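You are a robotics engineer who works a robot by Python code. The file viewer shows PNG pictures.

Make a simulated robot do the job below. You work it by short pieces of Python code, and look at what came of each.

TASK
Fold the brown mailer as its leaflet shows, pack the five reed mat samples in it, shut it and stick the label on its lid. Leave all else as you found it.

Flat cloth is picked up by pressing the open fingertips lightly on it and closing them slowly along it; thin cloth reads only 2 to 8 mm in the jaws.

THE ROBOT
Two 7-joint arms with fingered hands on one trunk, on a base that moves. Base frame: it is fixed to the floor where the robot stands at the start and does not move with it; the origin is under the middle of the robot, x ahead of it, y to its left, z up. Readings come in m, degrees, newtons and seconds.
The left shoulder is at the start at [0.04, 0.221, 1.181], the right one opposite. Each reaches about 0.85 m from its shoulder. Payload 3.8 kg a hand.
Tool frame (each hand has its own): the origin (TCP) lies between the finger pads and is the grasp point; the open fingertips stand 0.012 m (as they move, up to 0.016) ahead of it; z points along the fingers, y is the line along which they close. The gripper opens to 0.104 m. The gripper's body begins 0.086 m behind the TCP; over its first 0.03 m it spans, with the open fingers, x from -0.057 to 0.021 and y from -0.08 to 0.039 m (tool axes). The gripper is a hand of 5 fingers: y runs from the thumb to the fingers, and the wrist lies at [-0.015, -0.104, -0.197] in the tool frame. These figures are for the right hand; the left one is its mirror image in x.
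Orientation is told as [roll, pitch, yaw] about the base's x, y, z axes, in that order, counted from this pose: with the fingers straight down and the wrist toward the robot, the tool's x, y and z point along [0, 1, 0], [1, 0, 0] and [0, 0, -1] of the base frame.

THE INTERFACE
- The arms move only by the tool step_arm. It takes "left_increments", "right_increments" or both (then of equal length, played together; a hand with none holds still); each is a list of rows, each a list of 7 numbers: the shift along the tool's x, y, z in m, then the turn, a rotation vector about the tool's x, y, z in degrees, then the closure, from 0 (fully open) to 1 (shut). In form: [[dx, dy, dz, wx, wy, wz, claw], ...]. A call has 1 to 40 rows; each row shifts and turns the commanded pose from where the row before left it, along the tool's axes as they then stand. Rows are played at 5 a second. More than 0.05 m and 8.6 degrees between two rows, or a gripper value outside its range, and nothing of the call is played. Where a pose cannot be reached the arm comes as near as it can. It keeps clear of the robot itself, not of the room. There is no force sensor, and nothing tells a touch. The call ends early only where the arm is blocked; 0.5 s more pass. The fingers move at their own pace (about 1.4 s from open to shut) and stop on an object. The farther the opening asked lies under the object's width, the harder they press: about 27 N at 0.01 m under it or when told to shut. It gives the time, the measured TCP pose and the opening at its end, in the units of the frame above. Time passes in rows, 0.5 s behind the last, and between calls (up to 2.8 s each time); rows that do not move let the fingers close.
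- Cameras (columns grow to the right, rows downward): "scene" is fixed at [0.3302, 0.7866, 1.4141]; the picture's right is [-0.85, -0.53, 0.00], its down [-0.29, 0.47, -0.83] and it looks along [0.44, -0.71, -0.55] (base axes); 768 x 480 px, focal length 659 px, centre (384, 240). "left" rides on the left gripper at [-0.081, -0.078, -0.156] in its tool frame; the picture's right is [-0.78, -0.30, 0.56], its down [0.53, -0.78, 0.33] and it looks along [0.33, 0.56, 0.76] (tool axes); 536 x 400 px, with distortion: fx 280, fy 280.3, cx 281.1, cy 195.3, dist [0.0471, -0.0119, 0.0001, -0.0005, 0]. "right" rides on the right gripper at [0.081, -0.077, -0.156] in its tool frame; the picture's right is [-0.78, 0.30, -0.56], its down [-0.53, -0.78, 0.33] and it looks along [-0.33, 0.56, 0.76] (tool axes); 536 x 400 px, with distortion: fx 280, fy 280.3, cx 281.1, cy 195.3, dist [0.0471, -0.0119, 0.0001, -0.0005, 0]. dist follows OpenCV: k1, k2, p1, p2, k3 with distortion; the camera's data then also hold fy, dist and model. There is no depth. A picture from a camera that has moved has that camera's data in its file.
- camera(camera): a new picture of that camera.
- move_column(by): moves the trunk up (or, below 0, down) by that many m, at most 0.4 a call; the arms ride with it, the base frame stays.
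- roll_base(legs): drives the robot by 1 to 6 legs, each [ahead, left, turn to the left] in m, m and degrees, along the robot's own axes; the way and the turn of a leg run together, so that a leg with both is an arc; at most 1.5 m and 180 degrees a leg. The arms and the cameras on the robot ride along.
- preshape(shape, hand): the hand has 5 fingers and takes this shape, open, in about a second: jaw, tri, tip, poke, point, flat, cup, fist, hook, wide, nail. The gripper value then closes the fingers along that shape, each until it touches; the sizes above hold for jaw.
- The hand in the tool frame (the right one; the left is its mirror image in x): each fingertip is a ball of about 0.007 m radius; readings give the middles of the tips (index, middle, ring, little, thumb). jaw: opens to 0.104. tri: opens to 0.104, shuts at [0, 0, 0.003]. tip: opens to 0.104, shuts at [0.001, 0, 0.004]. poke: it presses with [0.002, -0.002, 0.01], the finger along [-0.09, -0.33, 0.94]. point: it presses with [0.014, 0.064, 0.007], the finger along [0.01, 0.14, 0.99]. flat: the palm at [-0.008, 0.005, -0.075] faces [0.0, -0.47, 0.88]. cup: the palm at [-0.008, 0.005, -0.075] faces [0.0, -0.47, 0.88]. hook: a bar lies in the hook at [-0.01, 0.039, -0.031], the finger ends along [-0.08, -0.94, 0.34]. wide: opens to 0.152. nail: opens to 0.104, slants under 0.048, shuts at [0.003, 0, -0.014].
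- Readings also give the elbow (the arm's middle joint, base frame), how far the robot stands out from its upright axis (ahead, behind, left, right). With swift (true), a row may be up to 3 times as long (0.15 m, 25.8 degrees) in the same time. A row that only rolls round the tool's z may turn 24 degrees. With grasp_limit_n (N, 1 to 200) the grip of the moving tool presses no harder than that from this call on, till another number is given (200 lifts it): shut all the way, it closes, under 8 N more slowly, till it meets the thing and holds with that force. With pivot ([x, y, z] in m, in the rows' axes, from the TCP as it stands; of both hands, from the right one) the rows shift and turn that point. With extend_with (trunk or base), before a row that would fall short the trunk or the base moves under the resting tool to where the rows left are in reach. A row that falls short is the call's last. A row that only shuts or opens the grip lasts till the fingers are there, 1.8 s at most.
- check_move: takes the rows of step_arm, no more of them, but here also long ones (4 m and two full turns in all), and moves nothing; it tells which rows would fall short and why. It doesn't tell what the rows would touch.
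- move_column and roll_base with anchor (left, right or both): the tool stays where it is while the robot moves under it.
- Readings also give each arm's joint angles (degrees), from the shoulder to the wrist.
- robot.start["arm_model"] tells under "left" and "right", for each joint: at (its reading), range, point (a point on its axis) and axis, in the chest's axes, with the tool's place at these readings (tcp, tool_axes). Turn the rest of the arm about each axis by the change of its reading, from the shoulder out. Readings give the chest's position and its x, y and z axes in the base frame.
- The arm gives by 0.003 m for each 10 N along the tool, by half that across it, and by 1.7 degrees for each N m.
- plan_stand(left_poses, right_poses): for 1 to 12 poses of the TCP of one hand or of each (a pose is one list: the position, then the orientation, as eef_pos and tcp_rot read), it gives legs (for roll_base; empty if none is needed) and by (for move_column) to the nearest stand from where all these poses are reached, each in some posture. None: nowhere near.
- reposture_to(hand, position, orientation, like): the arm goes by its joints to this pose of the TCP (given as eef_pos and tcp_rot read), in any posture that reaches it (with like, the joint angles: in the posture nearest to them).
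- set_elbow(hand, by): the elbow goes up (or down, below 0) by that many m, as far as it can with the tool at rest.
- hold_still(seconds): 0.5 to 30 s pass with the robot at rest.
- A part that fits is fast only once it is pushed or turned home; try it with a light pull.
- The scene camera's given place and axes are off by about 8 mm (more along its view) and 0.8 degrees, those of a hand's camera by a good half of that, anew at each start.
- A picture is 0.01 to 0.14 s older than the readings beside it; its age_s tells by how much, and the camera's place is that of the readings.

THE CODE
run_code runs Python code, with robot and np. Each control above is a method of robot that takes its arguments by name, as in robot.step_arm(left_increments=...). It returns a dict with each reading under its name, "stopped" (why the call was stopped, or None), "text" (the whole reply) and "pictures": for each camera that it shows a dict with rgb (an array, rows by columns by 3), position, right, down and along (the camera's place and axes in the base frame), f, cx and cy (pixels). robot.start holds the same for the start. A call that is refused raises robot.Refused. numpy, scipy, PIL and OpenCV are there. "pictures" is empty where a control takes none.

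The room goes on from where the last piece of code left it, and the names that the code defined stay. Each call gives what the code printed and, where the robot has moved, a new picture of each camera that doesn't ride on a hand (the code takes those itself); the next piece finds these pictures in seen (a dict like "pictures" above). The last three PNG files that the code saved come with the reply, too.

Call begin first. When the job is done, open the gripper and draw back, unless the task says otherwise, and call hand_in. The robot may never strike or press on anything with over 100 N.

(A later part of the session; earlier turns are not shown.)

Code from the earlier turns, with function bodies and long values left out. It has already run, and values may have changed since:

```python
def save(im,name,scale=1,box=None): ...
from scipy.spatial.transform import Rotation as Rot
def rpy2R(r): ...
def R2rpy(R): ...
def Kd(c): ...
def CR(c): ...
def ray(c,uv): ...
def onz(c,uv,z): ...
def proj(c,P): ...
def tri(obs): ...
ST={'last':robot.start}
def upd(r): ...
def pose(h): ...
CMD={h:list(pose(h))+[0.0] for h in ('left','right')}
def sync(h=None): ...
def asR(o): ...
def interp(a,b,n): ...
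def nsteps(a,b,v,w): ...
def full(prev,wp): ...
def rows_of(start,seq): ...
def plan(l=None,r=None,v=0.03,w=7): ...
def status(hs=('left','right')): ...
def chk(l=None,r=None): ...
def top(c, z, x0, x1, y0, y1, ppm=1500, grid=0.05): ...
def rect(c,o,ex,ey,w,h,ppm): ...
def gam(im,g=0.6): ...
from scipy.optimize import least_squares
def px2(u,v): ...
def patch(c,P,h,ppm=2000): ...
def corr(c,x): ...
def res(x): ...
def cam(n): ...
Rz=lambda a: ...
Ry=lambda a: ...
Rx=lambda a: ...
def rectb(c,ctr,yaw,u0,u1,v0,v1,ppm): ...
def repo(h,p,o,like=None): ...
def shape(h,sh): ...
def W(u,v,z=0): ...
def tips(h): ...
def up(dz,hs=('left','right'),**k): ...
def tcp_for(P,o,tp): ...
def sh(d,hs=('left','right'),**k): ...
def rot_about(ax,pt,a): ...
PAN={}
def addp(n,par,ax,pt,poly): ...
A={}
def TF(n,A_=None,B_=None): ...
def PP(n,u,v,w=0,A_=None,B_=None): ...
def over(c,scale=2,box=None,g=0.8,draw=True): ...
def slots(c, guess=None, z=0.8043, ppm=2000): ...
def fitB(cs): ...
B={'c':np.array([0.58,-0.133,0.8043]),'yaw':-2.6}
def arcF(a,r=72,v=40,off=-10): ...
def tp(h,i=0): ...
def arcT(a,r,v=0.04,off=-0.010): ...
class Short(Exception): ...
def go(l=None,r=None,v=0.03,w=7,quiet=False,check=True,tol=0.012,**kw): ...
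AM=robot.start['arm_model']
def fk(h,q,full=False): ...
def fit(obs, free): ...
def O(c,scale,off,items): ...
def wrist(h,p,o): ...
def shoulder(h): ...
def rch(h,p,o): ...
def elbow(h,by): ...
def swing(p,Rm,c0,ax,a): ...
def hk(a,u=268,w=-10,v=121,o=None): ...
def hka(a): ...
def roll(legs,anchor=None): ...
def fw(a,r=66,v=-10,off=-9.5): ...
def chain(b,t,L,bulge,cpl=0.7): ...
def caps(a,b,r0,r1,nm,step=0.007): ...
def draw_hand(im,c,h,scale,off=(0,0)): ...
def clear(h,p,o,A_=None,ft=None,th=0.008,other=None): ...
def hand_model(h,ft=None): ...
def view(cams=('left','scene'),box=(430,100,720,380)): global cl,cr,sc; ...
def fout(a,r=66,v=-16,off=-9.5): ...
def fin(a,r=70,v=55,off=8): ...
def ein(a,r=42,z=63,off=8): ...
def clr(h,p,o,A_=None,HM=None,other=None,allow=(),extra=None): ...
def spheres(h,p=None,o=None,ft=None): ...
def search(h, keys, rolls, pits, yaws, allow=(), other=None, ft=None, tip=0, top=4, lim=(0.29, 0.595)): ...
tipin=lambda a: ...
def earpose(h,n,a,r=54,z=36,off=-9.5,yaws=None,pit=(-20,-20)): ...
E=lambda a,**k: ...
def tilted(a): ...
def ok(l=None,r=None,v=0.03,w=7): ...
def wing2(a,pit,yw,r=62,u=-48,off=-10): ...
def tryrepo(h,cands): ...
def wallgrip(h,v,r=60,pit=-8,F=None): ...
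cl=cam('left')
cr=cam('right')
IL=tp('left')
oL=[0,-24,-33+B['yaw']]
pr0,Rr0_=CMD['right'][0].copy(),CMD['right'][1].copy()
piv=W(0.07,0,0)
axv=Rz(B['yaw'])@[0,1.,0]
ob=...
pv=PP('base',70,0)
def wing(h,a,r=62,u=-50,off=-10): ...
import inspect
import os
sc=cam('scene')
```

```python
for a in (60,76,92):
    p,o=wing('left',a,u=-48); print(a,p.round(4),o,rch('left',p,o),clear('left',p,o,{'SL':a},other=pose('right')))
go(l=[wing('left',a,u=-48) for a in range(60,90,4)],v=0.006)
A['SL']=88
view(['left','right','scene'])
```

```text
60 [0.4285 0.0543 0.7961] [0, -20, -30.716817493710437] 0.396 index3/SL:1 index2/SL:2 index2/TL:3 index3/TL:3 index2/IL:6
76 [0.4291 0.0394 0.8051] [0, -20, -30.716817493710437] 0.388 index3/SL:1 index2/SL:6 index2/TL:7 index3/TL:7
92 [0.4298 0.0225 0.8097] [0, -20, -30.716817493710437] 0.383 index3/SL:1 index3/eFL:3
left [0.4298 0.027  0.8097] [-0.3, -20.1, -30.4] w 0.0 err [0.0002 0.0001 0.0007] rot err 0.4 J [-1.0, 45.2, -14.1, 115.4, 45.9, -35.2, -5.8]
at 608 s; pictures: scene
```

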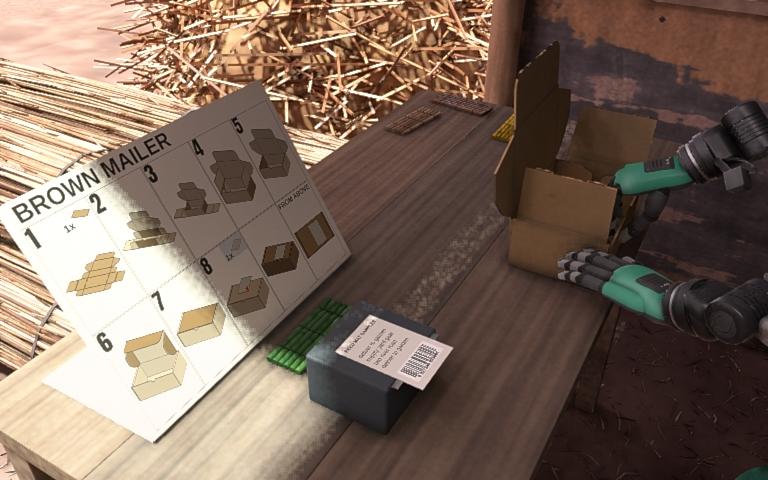

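```python
save(over(cl,1.75),'l.png'); save(over(cr,1.75),'r.png'); save(over(sc,2.5,(430,20,720,380)),'s.png')
```

```text
at 608 s; pictures: l.png, r.png, s.png
```

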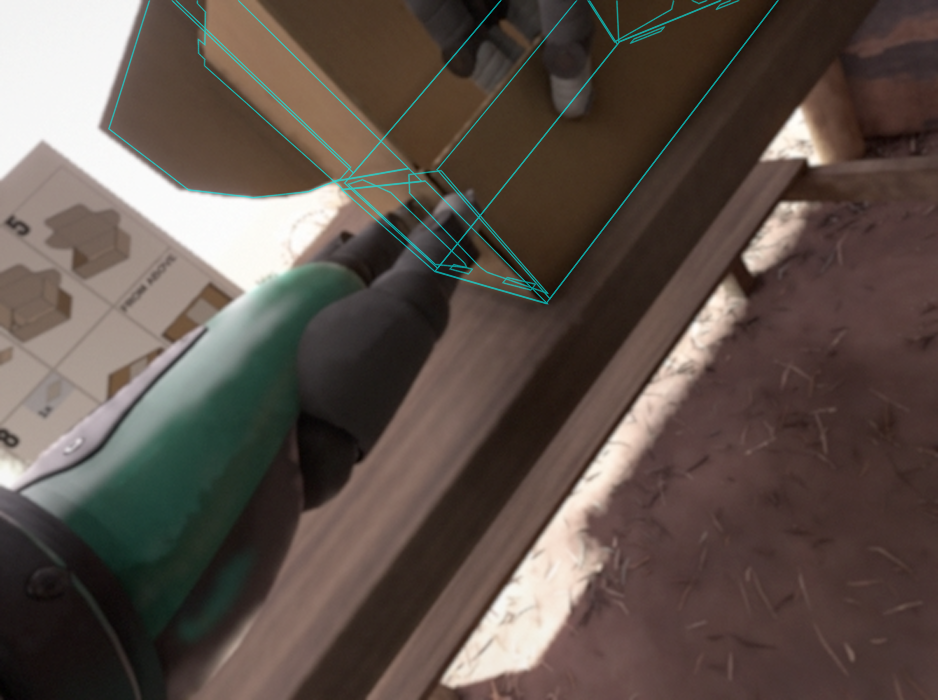

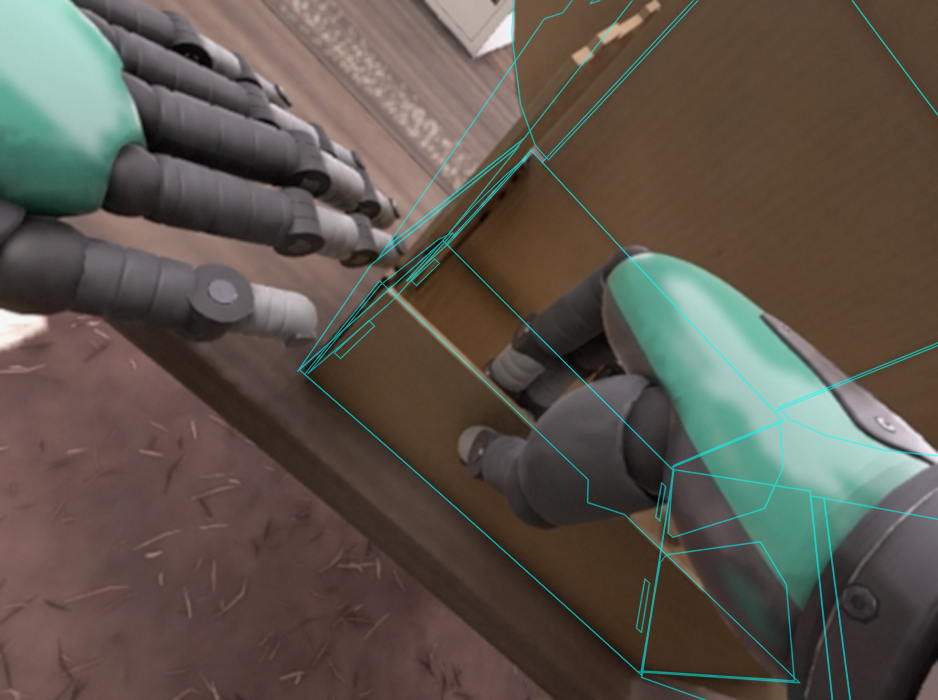

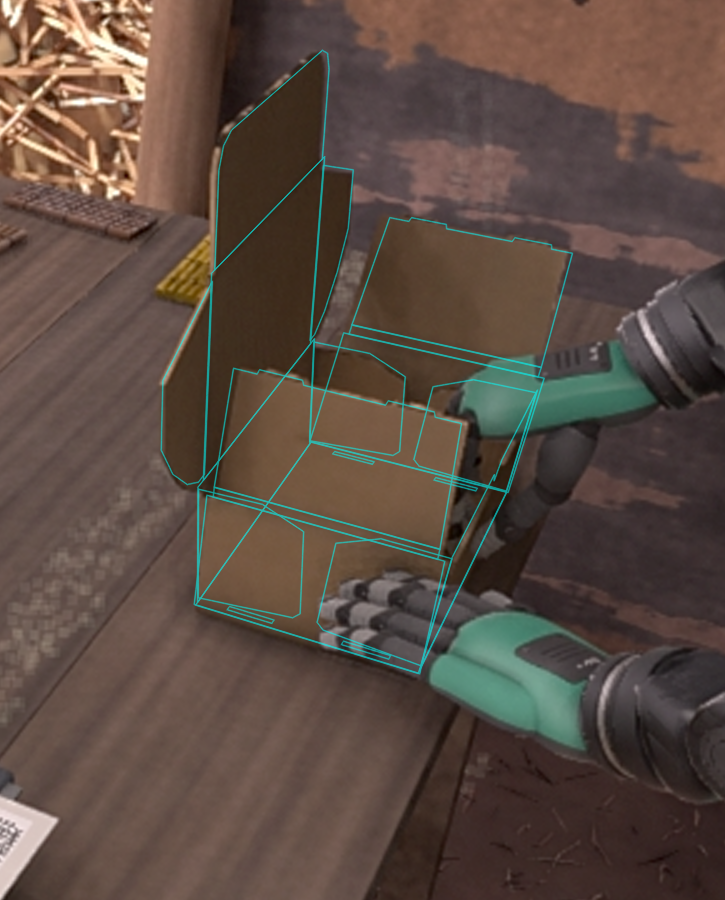

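```python
go(l=[wing('left',91,u=-48)],v=0.004)
upd(robot.hold_still(seconds=25))
go(l=[wing('left',a,u=-48) for a in range(87,44,-6)],v=0.008)
A['SL']=57
def rollpose(h,phi,S=90,r=58,u=-15,gap=None,pit=None,tz=None,fo=9.0,to=9.5,yaw=90):
    # index tip on flap outer face; thumb on wall outer face. returns pos, orient, grip
    sg=1 if h=='left' else -1;s='L' if sg>0 else 'R'
    AA=dict(A,**{'S'+s:S,'T'+s:phi/2,'I'+s:phi/2})
    Pi=PP('I'+s,u,sg*(207+r),-fo,AA)
    R0=Rz(B['yaw']);q=R0.T@(Pi-B['c'])*1000;vi,zi=sg*q[1],q[2]
    if pit is None: pit=np.interp(phi,[0,90,135,180],[-30,-20,0,0])
    if gap is None:
        d=(117+to-vi)/np.cos(np.radians(pit)) if phi>=90 else None
        if d is None: d=78
    else: d=gap+15
    vc=vi+d/2*np.cos(np.radians(pit));zc=zi+d/2*np.sin(np.radians(pit))
    o=[0,pit,B['yaw']-sg*yaw]
    p=W(u/1000,sg*vc/1000,zc/1000)-asR(o)@np.array([0,0,0.0035])
    return p,o,float(np.clip(1-(d-15)/104,0,1))
JO=np.array([[0.006, 0.059, 0.003], [-0.011, 0.059, 0.004], [-0.028, 0.06, 0], [-0.043, 0.057, -0.019], [0, -0.06, 0.002]])
JS=np.array([[0.006, 0.007, 0.004], [-0.011, 0.007, 0.004], [-0.027, 0.008, 0], [-0.042, 0.01, -0.012], [0, -0.008, 0.003]])
def jawft(h,g): return (JO*(1-g)+JS*g)*(np.array([-1,1,1]) if h=='left' else 1)
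pr=wallgrip('right',-25)
LP=[]
for phi in (0,30,60,90,110,135,160,180):
    p,o,g=rollpose('left',phi); LP.append(list(p)+list(o))
    print(phi,p.round(4),np.round(o,1),round(g,2),rch('left',p,o),clear('left',p,o,{'SL':90,'TL':phi/2,'IL':phi/2},ft=jawft('left',g),other=pr))
print(robot.plan_stand(left_poses=[[float(x) for x in q] for q in LP],right_poses=[[float(x) for x in list(pr[0])+list(pr[1])]])['text'][:600])
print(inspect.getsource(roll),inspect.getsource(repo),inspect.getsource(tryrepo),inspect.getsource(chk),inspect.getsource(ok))
print([(j['range']) for j in robot.start['arm_model']['left']['joints']] if 'joints' in robot.start['arm_model']['left'] else robot.start['arm_model']['left'])
```

```text
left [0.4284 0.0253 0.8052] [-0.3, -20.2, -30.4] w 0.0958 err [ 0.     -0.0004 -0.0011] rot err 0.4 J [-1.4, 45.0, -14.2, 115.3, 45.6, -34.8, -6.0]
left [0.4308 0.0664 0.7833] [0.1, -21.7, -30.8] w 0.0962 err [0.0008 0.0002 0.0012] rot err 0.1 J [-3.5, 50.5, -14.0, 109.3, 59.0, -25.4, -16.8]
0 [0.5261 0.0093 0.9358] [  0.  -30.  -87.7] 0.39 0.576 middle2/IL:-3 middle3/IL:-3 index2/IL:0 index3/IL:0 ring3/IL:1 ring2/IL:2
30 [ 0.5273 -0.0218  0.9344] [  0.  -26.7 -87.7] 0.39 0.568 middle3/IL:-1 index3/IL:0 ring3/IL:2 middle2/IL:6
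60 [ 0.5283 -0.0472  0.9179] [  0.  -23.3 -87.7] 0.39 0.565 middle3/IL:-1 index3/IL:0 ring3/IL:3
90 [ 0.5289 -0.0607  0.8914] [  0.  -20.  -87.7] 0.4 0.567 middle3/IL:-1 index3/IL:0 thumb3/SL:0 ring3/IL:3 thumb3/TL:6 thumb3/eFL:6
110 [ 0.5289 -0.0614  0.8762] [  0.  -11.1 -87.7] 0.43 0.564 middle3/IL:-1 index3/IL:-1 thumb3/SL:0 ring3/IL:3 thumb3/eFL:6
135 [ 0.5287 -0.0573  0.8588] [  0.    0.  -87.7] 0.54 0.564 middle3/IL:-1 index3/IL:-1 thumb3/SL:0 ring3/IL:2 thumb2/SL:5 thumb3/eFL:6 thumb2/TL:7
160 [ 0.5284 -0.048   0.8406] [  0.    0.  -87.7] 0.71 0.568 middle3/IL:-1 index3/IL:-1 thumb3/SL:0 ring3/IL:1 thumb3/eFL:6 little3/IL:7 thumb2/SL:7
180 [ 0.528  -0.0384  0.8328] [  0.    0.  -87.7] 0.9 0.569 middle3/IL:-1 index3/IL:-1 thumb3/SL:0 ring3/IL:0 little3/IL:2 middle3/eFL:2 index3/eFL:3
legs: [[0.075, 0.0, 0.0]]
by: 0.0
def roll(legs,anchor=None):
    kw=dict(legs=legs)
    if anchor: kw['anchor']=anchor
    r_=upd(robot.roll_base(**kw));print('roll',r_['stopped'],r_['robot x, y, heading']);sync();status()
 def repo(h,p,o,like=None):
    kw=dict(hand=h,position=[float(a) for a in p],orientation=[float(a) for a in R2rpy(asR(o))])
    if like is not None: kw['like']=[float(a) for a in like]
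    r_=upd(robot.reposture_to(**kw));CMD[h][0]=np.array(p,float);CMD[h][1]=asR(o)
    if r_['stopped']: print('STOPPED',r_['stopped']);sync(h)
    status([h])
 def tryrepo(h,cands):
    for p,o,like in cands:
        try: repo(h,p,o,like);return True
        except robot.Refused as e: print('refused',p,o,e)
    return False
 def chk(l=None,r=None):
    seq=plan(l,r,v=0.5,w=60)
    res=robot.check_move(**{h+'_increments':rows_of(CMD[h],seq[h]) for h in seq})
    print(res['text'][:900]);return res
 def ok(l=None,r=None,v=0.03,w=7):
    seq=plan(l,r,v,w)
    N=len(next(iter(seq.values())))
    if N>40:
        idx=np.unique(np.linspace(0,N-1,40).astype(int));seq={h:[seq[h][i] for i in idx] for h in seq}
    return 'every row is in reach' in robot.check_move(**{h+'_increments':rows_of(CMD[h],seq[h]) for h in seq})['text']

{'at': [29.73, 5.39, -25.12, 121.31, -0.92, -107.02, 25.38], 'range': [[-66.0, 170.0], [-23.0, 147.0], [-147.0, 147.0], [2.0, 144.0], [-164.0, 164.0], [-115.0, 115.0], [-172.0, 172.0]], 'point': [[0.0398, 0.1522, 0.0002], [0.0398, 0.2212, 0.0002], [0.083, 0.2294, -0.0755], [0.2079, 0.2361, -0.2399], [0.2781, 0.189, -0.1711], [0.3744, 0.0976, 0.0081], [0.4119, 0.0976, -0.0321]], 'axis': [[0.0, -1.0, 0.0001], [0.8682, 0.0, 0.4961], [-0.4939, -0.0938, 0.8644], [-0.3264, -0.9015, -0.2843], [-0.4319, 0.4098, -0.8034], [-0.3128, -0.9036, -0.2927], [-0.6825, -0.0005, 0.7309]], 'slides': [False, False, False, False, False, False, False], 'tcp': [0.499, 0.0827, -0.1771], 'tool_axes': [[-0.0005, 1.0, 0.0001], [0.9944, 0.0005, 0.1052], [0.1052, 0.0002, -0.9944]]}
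at 636 s; pictures: scene
```

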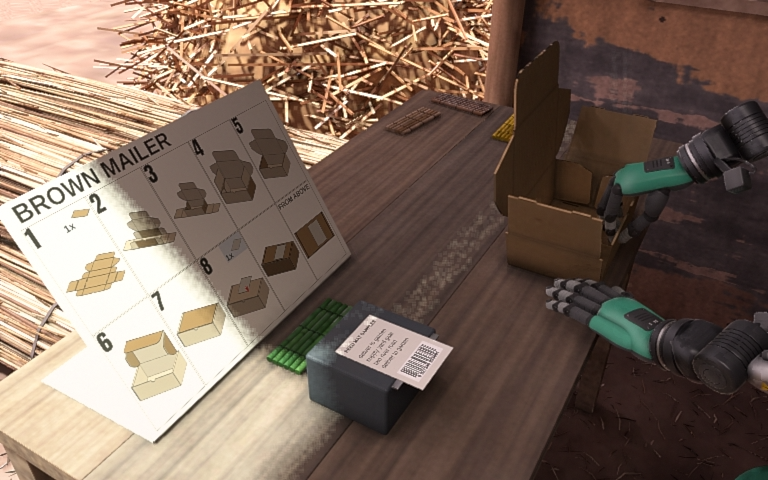

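```python
pl,Rl=pose('left')
go(l=[(pl+[-0.03,0.04,0.03],None,None),(pl+[-0.05,0.09,0.15],[0,-20,-35],None)],v=0.02)
p,o=wallgrip('right',48)
go(r=[(CMD['right'][0]+[0,0,0.006],None,None)],v=0.003)
go(r=[(None,None,0.6)])
go(r=[(CMD['right'][0]+[-0.005,0,0.07],None,None)],v=0.015)
shape('left','jaw')
cl=cam('left');cr=cam('right');sc=cam('scene')
save(over(cl,1.75),'l.png'); save(over(cr,1.75),'r.png'); save(over(sc,2.5,(430,20,720,380)),'s.png')
```

```text
left [0.3798 0.1576 0.9331] [0.0, -20.3, -34.9] w 0.0962 err [-0.001   0.0012 -0.0002] rot err 0.3 J [-36.8, 63.1, 36.1, 123.0, 94.6, -39.9, -31.7]
right [ 0.4719 -0.1036  0.8619] [0.1, -8.1, 15.6] w 0.0006 err [-0.0002 -0.0001 -0.0013] rot err 0.2 J [50.3, 16.3, -63.5, 99.3, 12.4, -75.0, 51.7]
right [ 0.4719 -0.1032  0.8625] [0.0, -7.9, 15.7] w 0.0417 err [-0.0002  0.0003 -0.0007] rot err 0.1 J [50.4, 16.3, -63.4, 99.3, 12.6, -75.0, 51.6]
right [ 0.4665 -0.1033  0.9343] [0.0, -8.0, 15.7] w 0.0418 err [-0.0006  0.0002  0.0011] rot err 0.1 J [55.8, 15.4, -59.9, 104.6, 18.0, -84.2, 49.9]
at 644 s; pictures: scene, l.png, r.png, s.png
```

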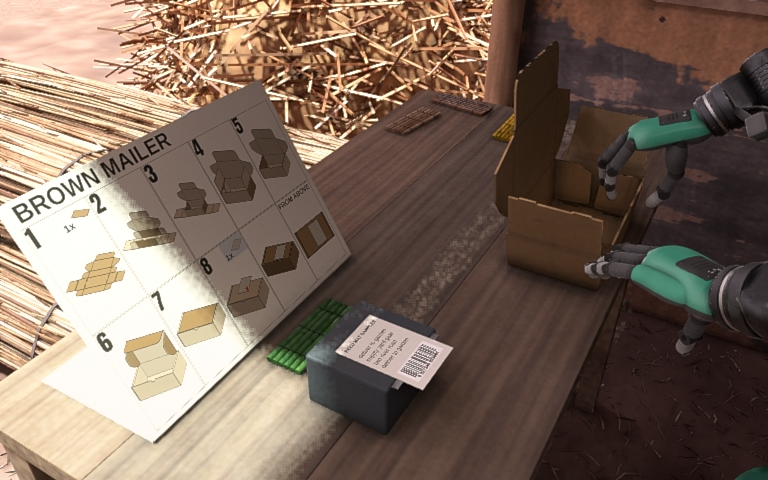

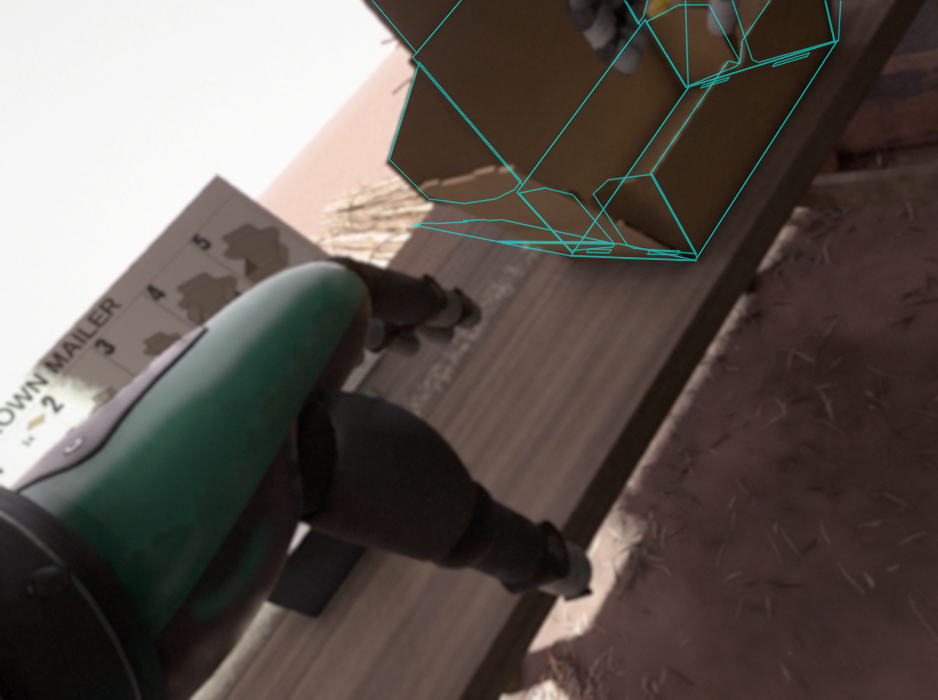

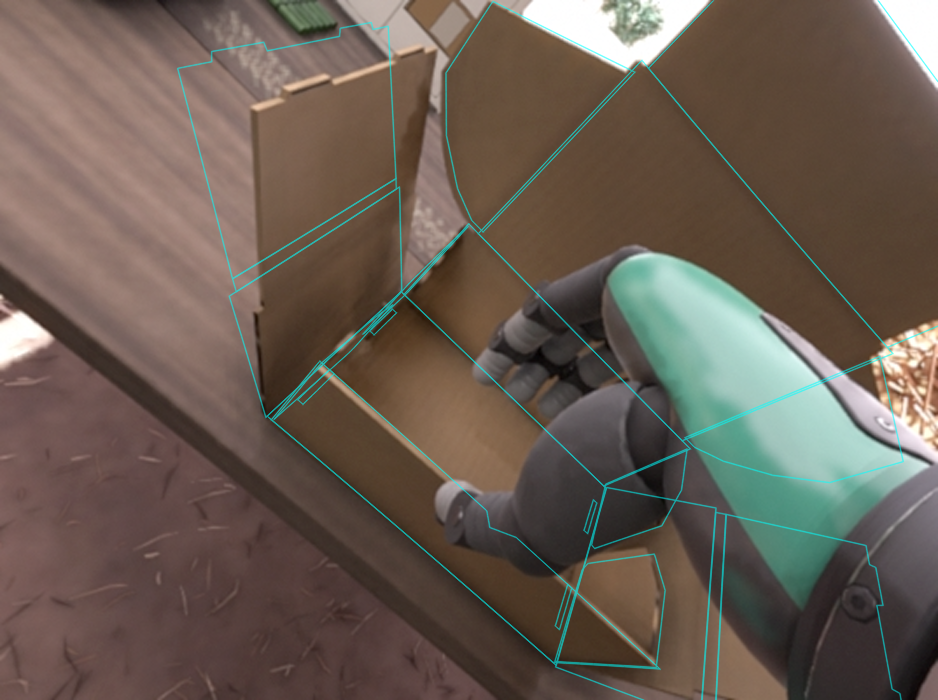

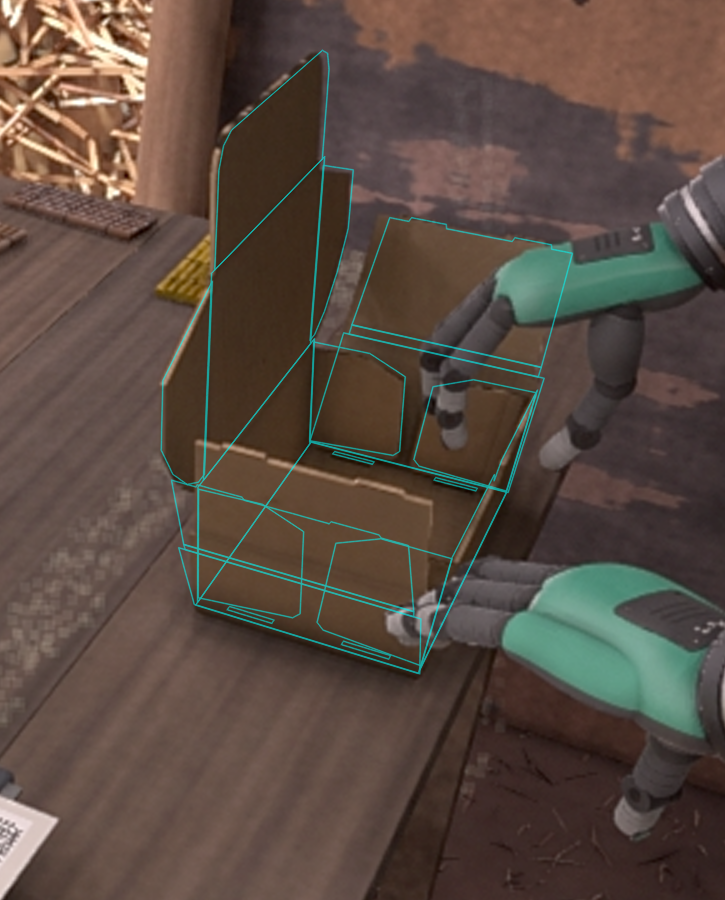

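```python
obs=O(cr,1.75,(0,0),[('IL',-64,289,252,108),('IL',64,289,434,52),('SL',-71,200,255,313)])+O(sc,2.5,(430,20),[('IL',64,289,197,443),('IL',-64,289,432,502),('IR',-64,-289,570,252),('IR',64,-289,381,218)])
fit(obs,['SL','SR'])
def ik(h,p,o,q0=None,db=(0,0,0),reg=0.02):
    m=AM[h];lo,hi=np.array(m['range']).T;Rt=asR(o);p=np.array(p)-np.array(db);mid=(lo+hi)/2
    q0=np.array(ST['last'][[k for k in ST['last'] if h in k and 'joint' in k][0]] if q0 is None else q0,float)
    def f(q):
        pp,RR=fk(h,q);return np.r_[(pp-p)*100,Rot.from_matrix(RR.T@Rt).as_rotvec()*30,reg*((q-mid)/((hi-lo)/2))**3*10]
    s=least_squares(f,np.clip(q0,lo+1,hi-1),bounds=(lo,hi),max_nfev=60)
    return s.x,np.linalg.norm(s.fun[:3])*10,np.minimum(s.x-lo,hi-s.x).min()
print(ST['last']['robot x, y, heading'],[k for k in ST['last']])
for db in [(0.08,0,0),(0.12,0.0,0),(0.1,0.08,0),(0.1,0.14,0),(0.14,0.1,0)]:
    print(db)
    q=[0,50,-14,110,50,-30,-10]
    for phi in (0,90,135,180):
        p,o,g=rollpose('left',phi);q,e,mg=ik('left',p,o,q,db);print('   ',phi,q.round(0),round(e,1),round(mg))
    q,e,mg=ik('right',*wallgrip('right',-25),None,db);print('   R',q.round(0),round(e,1),round(mg))
```

```text
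{'SL': 66.95, 'SR': 54.88} res [5.9 5.5 2.7 3.6 2.7 0.8 3.2]
[-0.0479, -0.1665, 0.0] ['stopped', 'text', 'time_s', 'left_eef_pos', 'left_tcp_rot', 'left_grip_width', 'left_shape', 'left_fingertips', 'left_joint angles', 'left_elbow', 'right_eef_pos', 'right_tcp_rot', 'right_grip_width', 'right_shape', 'right_fingertips', 'right_joint angles', 'right_elbow', 'trunk travel left (down, up)', 'robot x, y, heading', 'stands out', 'chest position', 'chest axes', 'pictures']
(0.08, 0, 0)
    0 [ 38.  44. -24.  85. 114. -80. -74.] 0.0 35
    90 [ 44.  40. -39.  88. 103. -71. -66.] 0.0 44
    135 [ 61.  43. -62.  89.  94. -68. -54.] 0.0 47
    180 [ 57.  44. -60.  87.  94. -67. -58.] 0.0 48
   R [ 53.  37. -74. 123.  15. -78.  67.] 0.0 21
(0.12, 0.0, 0)
    0 [ 28.  48. -18.  95. 115. -78. -71.] 0.0 37
    90 [ 37.  45. -35.  99. 103. -68. -63.] 0.0 45
    135 [ 58.  49. -62. 100.  93. -65. -49.] 0.0 44
    180 [ 53.  49. -60.  98.  92. -65. -53.] 0.0 46
   R [ 48.  38. -73. 130.  10. -83.  67.] 0.0 14
(0.1, 0.08, 0)
    0 [ 36.  39. -27.  95. 107. -72. -65.] 0.0 43
    90 [ 45.  35. -45.  94.  96. -64. -56.] 0.0 50
    135 [ 63.  35. -67.  92.  87. -64. -42.] 0.0 51
    180 [ 59.  37. -65.  91.  87. -64. -46.] 0.0 51
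   R [ 36.  52. -58. 133.  15. -72.  58.] 0.0 11
(0.1, 0.14, 0)
    0 [ 39.  34. -33.  96. 102. -67. -60.] 0.0 48
    90 [ 49.  29. -51.  92.  92. -60. -51.] 0.0 52
    135 [ 65.  27. -70.  88.  83. -63. -37.] 0.0 50
    180 [ 61.  28. -68.  88.  83. -62. -41.] 0.0 51
   R [ 28.  64. -48. 135.  21. -63.  55.] 0.0 9
(0.14, 0.1, 0)
    0 [ 29.  41. -25. 106. 105. -69. -61.] 0.0 38
    90 [ 42.  38. -46. 103.  92. -60. -50.] 0.0 41
    135 [ 61.  37. -69. 101.  83. -62. -34.] 0.0 43
    180 [ 57.  39. -67. 100.  82. -61. -38.] 0.0 44
   R [ 29.  59. -55. 141.  12. -71.  61.] 0.0 3
at 644 s; pictures: none, as the robot has not moved
```

```python
go(l=[([0.47,0.15,0.97],[0,-30,-60],0.39)],v=0.02)
p,o=wallgrip('right',-25)
go(r=[(p+[-0.003,0,0.06],o,0.6)],v=0.02)
roll([[0.085,0,0]],anchor='both')
p0,o0,g0=rollpose('left',0,S=60)
print(p0,o0)
go(l=[(p0+[0,0.02,0.0],o0,0.39)],r=[(p+[-0.003,0,0.06],o,0.6)],v=0.02)
cl=cam('left');cr=cam('right');sc=cam('scene')
save(over(cl,1.75),'l.png'); save(over(cr,1.75),'r.png'); save(over(sc,2.5,(430,20,720,380)),'s.png')
```

```text
left [0.4721 0.1497 0.9695] [0.0, -30.0, -60.2] w 0.0644 err [ 0.0021 -0.0003 -0.0005] rot err 0.2 J [25.2, 64.4, -13.3, 87.9, 125.4, -62.4, -69.3]
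right [ 0.4717 -0.1806  0.9233] [0.0, -8.0, 13.7] w 0.0418 err [-0.     -0.0012 -0.0009] rot err 0.4 J [51.5, 27.8, -55.6, 112.0, 21.4, -80.9, 48.4]
roll None [0.038, -0.1643, 0.2]
left [0.4692 0.1501 0.9713] [0.1, -30.0, -60.1] w 0.0638 err [0. 0. 0.] rot err 0.0 J [-17.4, 67.2, 23.4, 106.2, 129.6, -59.1, -70.0]
right [ 0.4715 -0.1795  0.9251] [0.0, -8.0, 13.3] w 0.0418 err [0. 0. 0.] rot err 0.0 J [46.0, 32.2, -58.7, 128.8, 16.2, -89.8, 56.2]
[0.5232 0.0821 0.9115] [0, np.float64(-30.0), -87.71681749371044]
left [0.5233 0.102  0.91  ] [0.0, -30.2, -87.7] w 0.0638 err [ 0.0001 -0.0001 -0.0015] rot err 0.2 J [38.5, 50.9, -24.9, 72.7, 122.2, -87.7, -86.4]
right [ 0.471  -0.1795  0.9233] [0.0, -8.1, 13.3] w 0.0418 err [-0.0007 -0.0001 -0.0009] rot err 0.1 J [45.9, 32.3, -58.8, 128.8, 16.0, -89.7, 56.2]
at 651 s; pictures: scene, l.png, r.png, s.png
```

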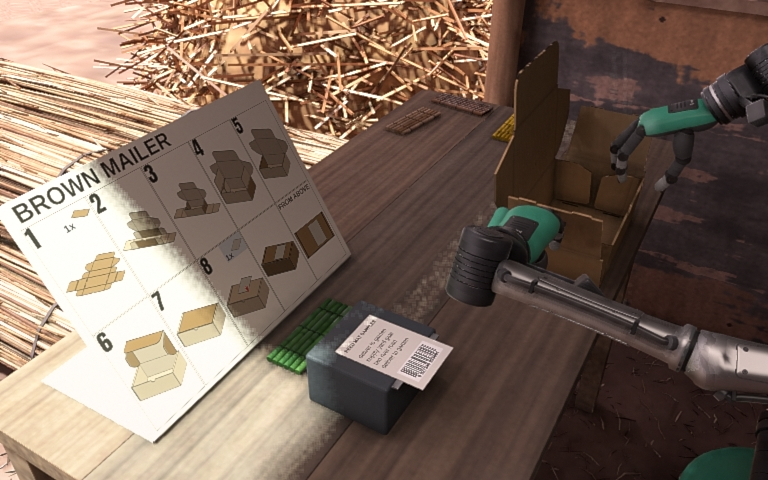

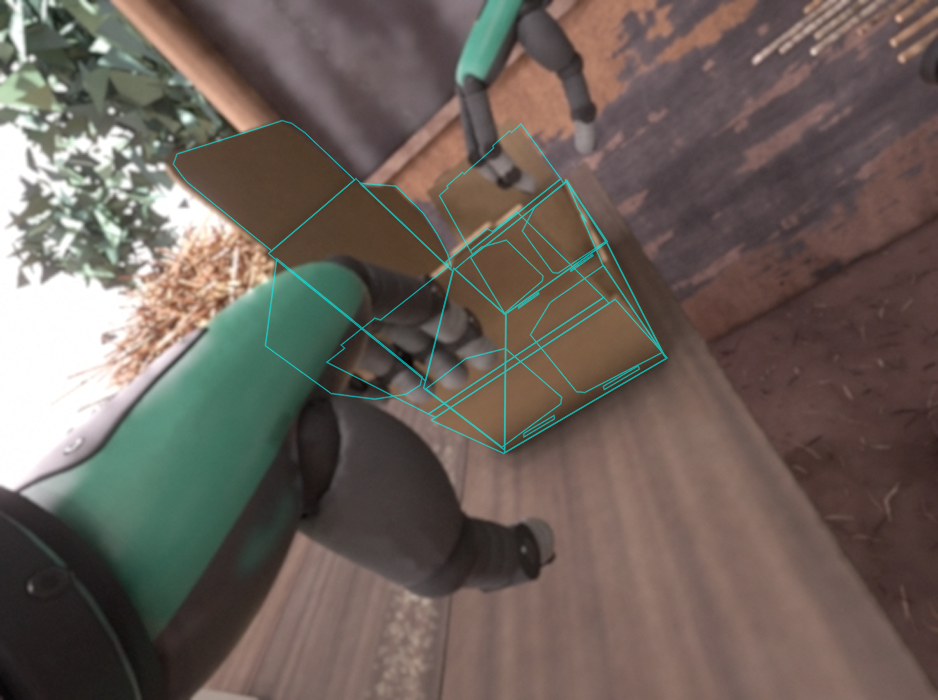

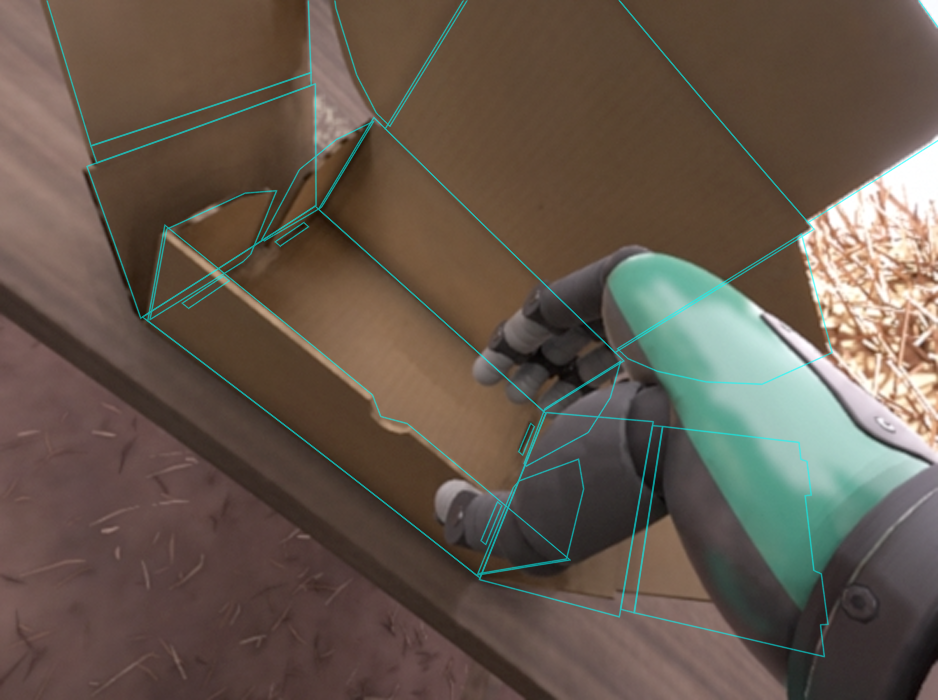

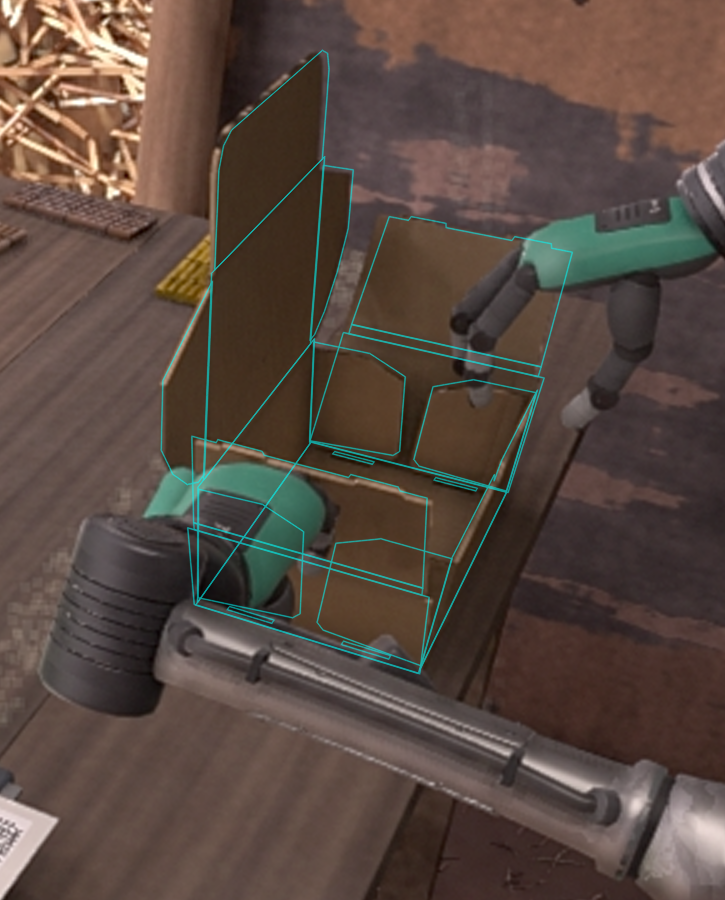

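```python
p,o=wallgrip('right',-25)
go(r=[(p,o,0.6)],v=0.012)
go(r=[(None,None,1.0)],grasp_limit_n=22)
go(r=[(CMD['right'][0]-[0,0,0.006],None,None)],v=0.002)
pth=[rollpose('left',0,S=s) for s in range(60,91,5)]+[rollpose('left',f) for f in range(6,49,6)]
go(l=[(a,b,None) for a,b,g in pth],v=0.006)
A.update(SL=90,TL=24,IL=24)
def look():
    global cl,cr,sc
    cl=cam('left');cr=cam('right');sc=cam('scene')
    save(over(cl,1.75),'l.png'); save(over(cr,1.75),'r.png'); save(over(sc,2.5,(430,20,720,380)),'s.png')
look()
```

```text
right [ 0.4738 -0.178   0.8633] [0.0, -8.0, 13.3] w 0.0418 err [-0.0009  0.0014 -0.0009] rot err 0.0 J [40.6, 33.5, -62.4, 123.9, 9.4, -81.0, 57.6]
right [ 0.4738 -0.1778  0.8635] [0.0, -8.0, 13.3] w 0.0 err [-0.0009  0.0016 -0.0007] rot err 0.0 J [40.6, 33.6, -62.4, 123.9, 9.4, -80.9, 57.6]
right [ 0.4746 -0.1793  0.8624] [0.2, -8.4, 13.2] w 0.0 err [-0.0001  0.0001  0.0042] rot err 0.4 J [40.3, 33.7, -62.5, 123.8, 8.9, -80.3, 57.7]
left [ 0.528  -0.0382  0.9252] [-0.1, -24.9, -87.7] w 0.0643 err [ 0.     -0.     -0.0009] rot err 0.3 J [42.9, 43.9, -33.7, 89.2, 110.0, -73.4, -67.6]
at 664 s; pictures: scene, l.png, r.png, s.png
```

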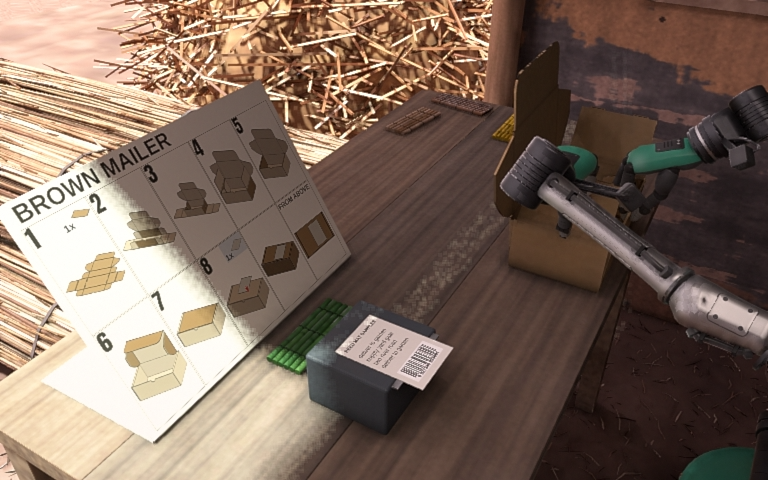

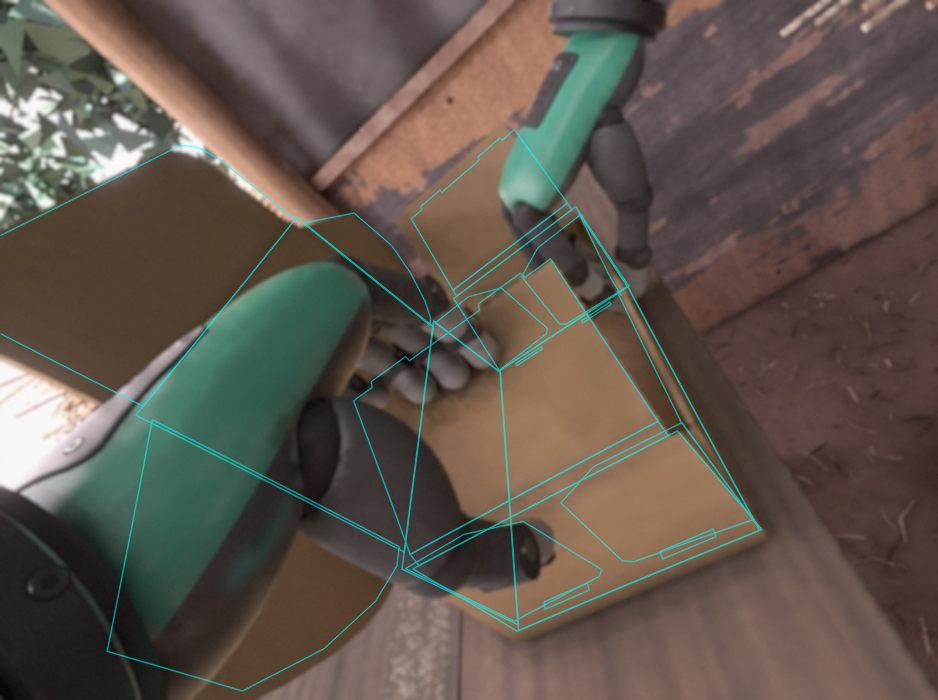

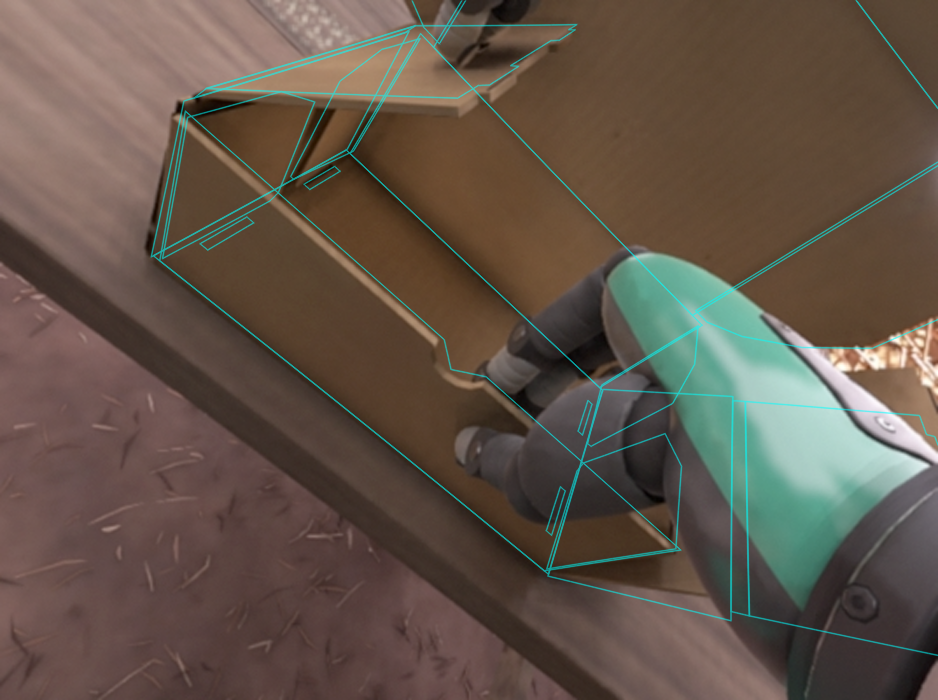

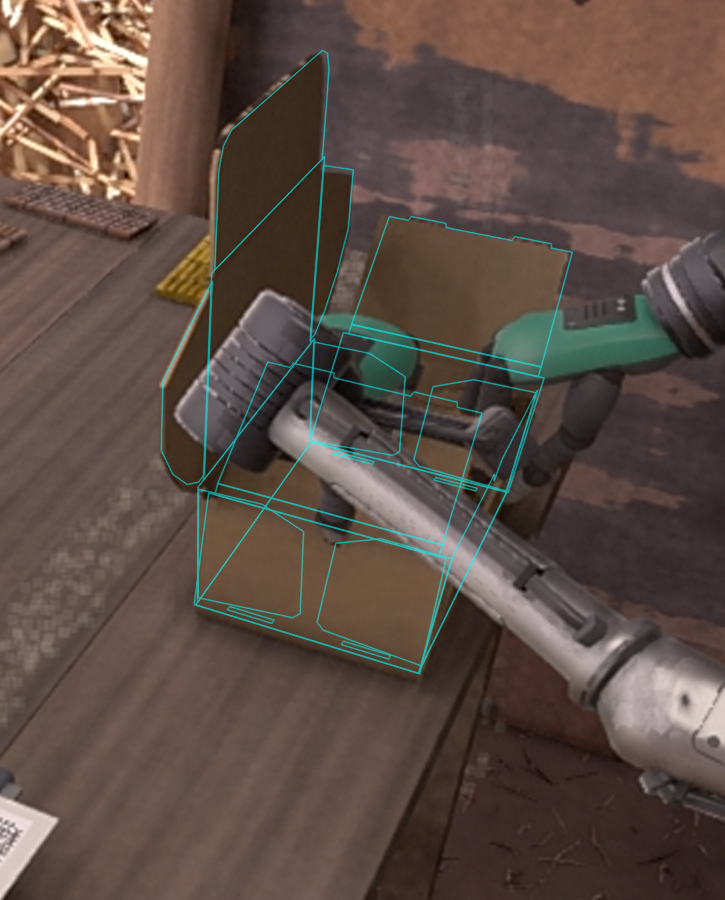

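```python
pth=[rollpose('left',f,to=11.5) for f in range(54,109,6)]
pth=[(a,b,min(g,0.39) if i<7 else g) for i,(a,b,g) in enumerate(pth)]
print([round(x[2],2) for x in pth])
go(l=pth,v=0.005)
A.update(SL=90,TL=54,IL=54)
look()
```

```text
[0.39, 0.39, 0.39, 0.39, 0.39, 0.39, 0.38, 0.39, 0.39, 0.41]
left [ 0.529  -0.0577  0.8774] [0.0, -12.1, -87.5] w 0.0587 err [ 0.0001  0.0028 -0.0001] rot err 0.2 J [47.6, 41.1, -43.5, 89.4, 97.0, -71.2, -60.9]
at 667 s; pictures: scene, l.png, r.png, s.png
```

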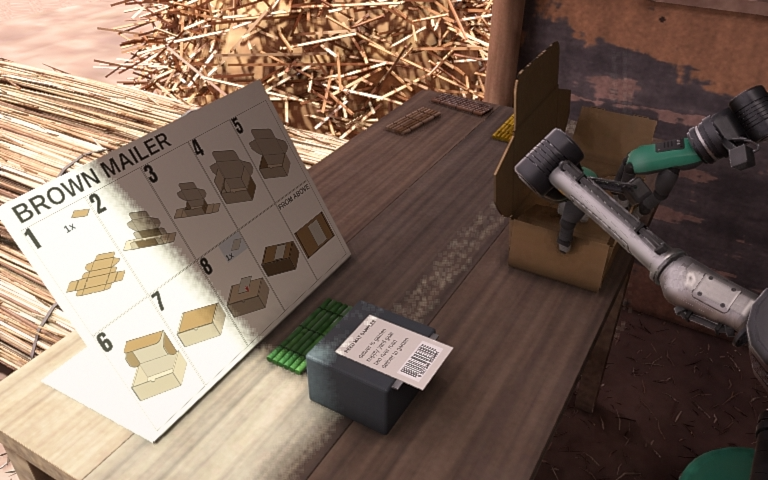

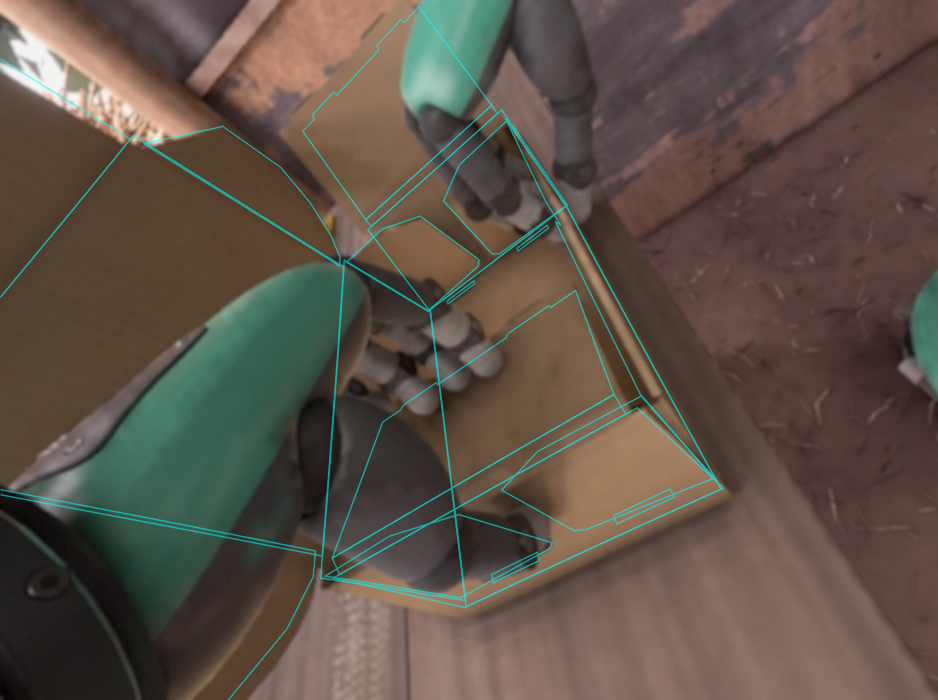

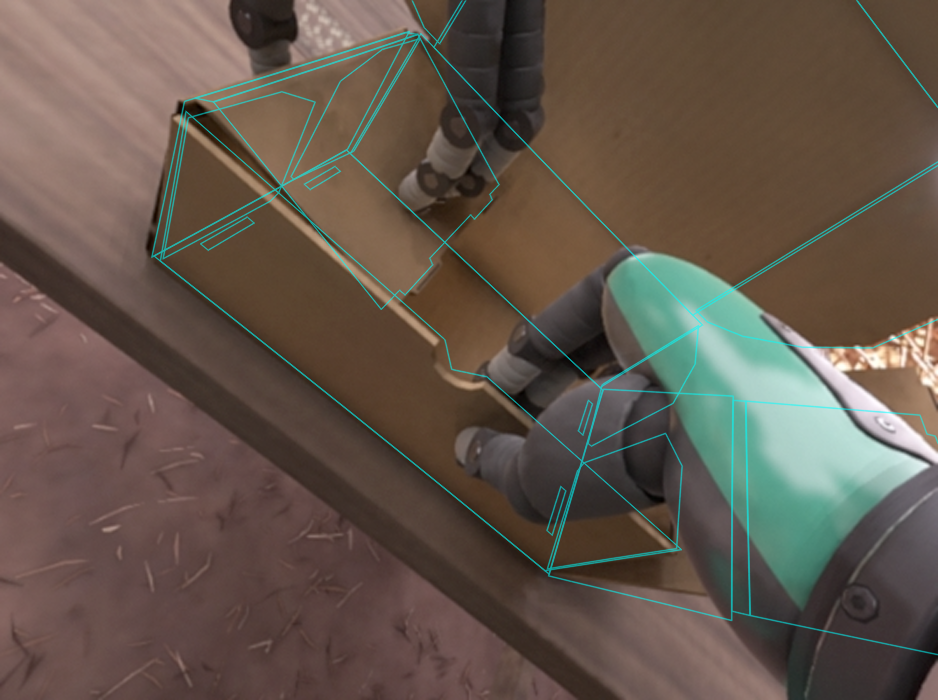

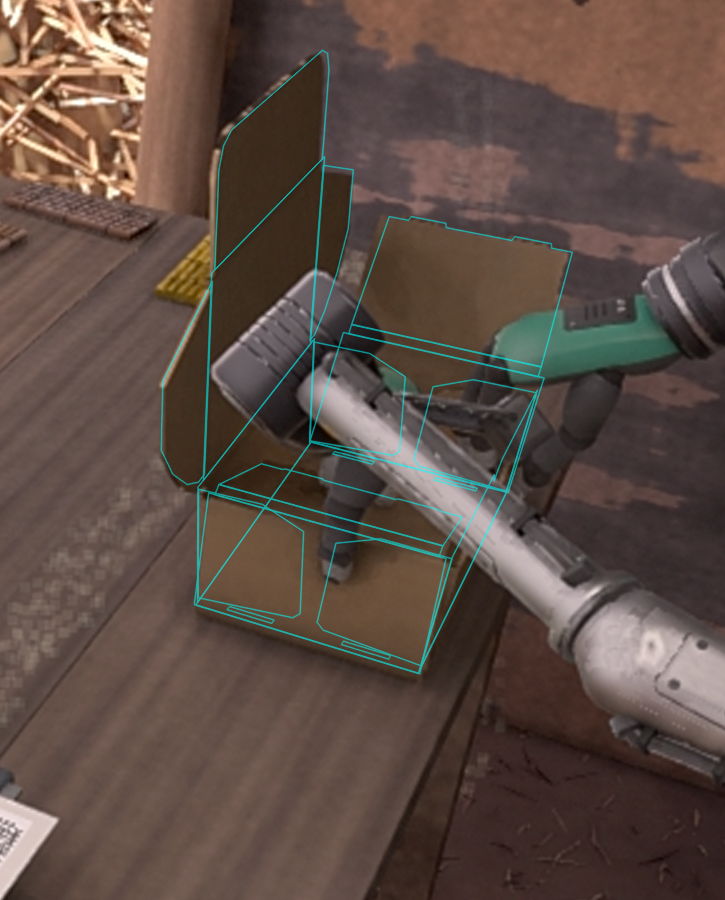

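```python
def inB(P): return ((np.array(P)-B['c'])@Rz(B['yaw'])*1000).round(1)
print(inB(tips('left'))); print(np.array(ST['last']['left_fingertips']))
pth=[rollpose('left',f,to=12.5) for f in range(114,151,6)]
print([round(x[2],2) for x in pth])
go(l=pth,v=0.004)
A.update(SL=90,TL=75,IL=75)
print(inB(tips('left')))
look()
```

```text
[[-20.4  60.2  76.1]
 [ -4.1  56.5  77.3]
 [ 12.8  62.1  80.2]
 [ 27.4  62.9  92.5]
 [-14.9 128.9  62.3]]
[[-0.0058  0.0341  0.0042]
 [ 0.0105  0.038   0.0039]
 [ 0.0274  0.0332 -0.0001]
 [ 0.042   0.035  -0.0123]
 [ 0.     -0.036   0.0033]]
[0.41, 0.43, 0.46, 0.49, 0.52, 0.56, 0.61]
left [ 0.5296 -0.0478  0.8465] [0.0, 0.1, -87.6] w 0.0384 err [ 0.0011  0.0029 -0.0004] rot err 0.2 J [51.3, 39.7, -49.9, 89.3, 86.4, -73.5, -54.8]
[[-20.   78.4  38.7]
 [ -2.4  77.5  38.1]
 [ 13.2  79.8  42.5]
 [ 29.8  79.5  54.4]
 [-14.5 129.   39.2]]
at 671 s; pictures: scene, l.png, r.png, s.png
```

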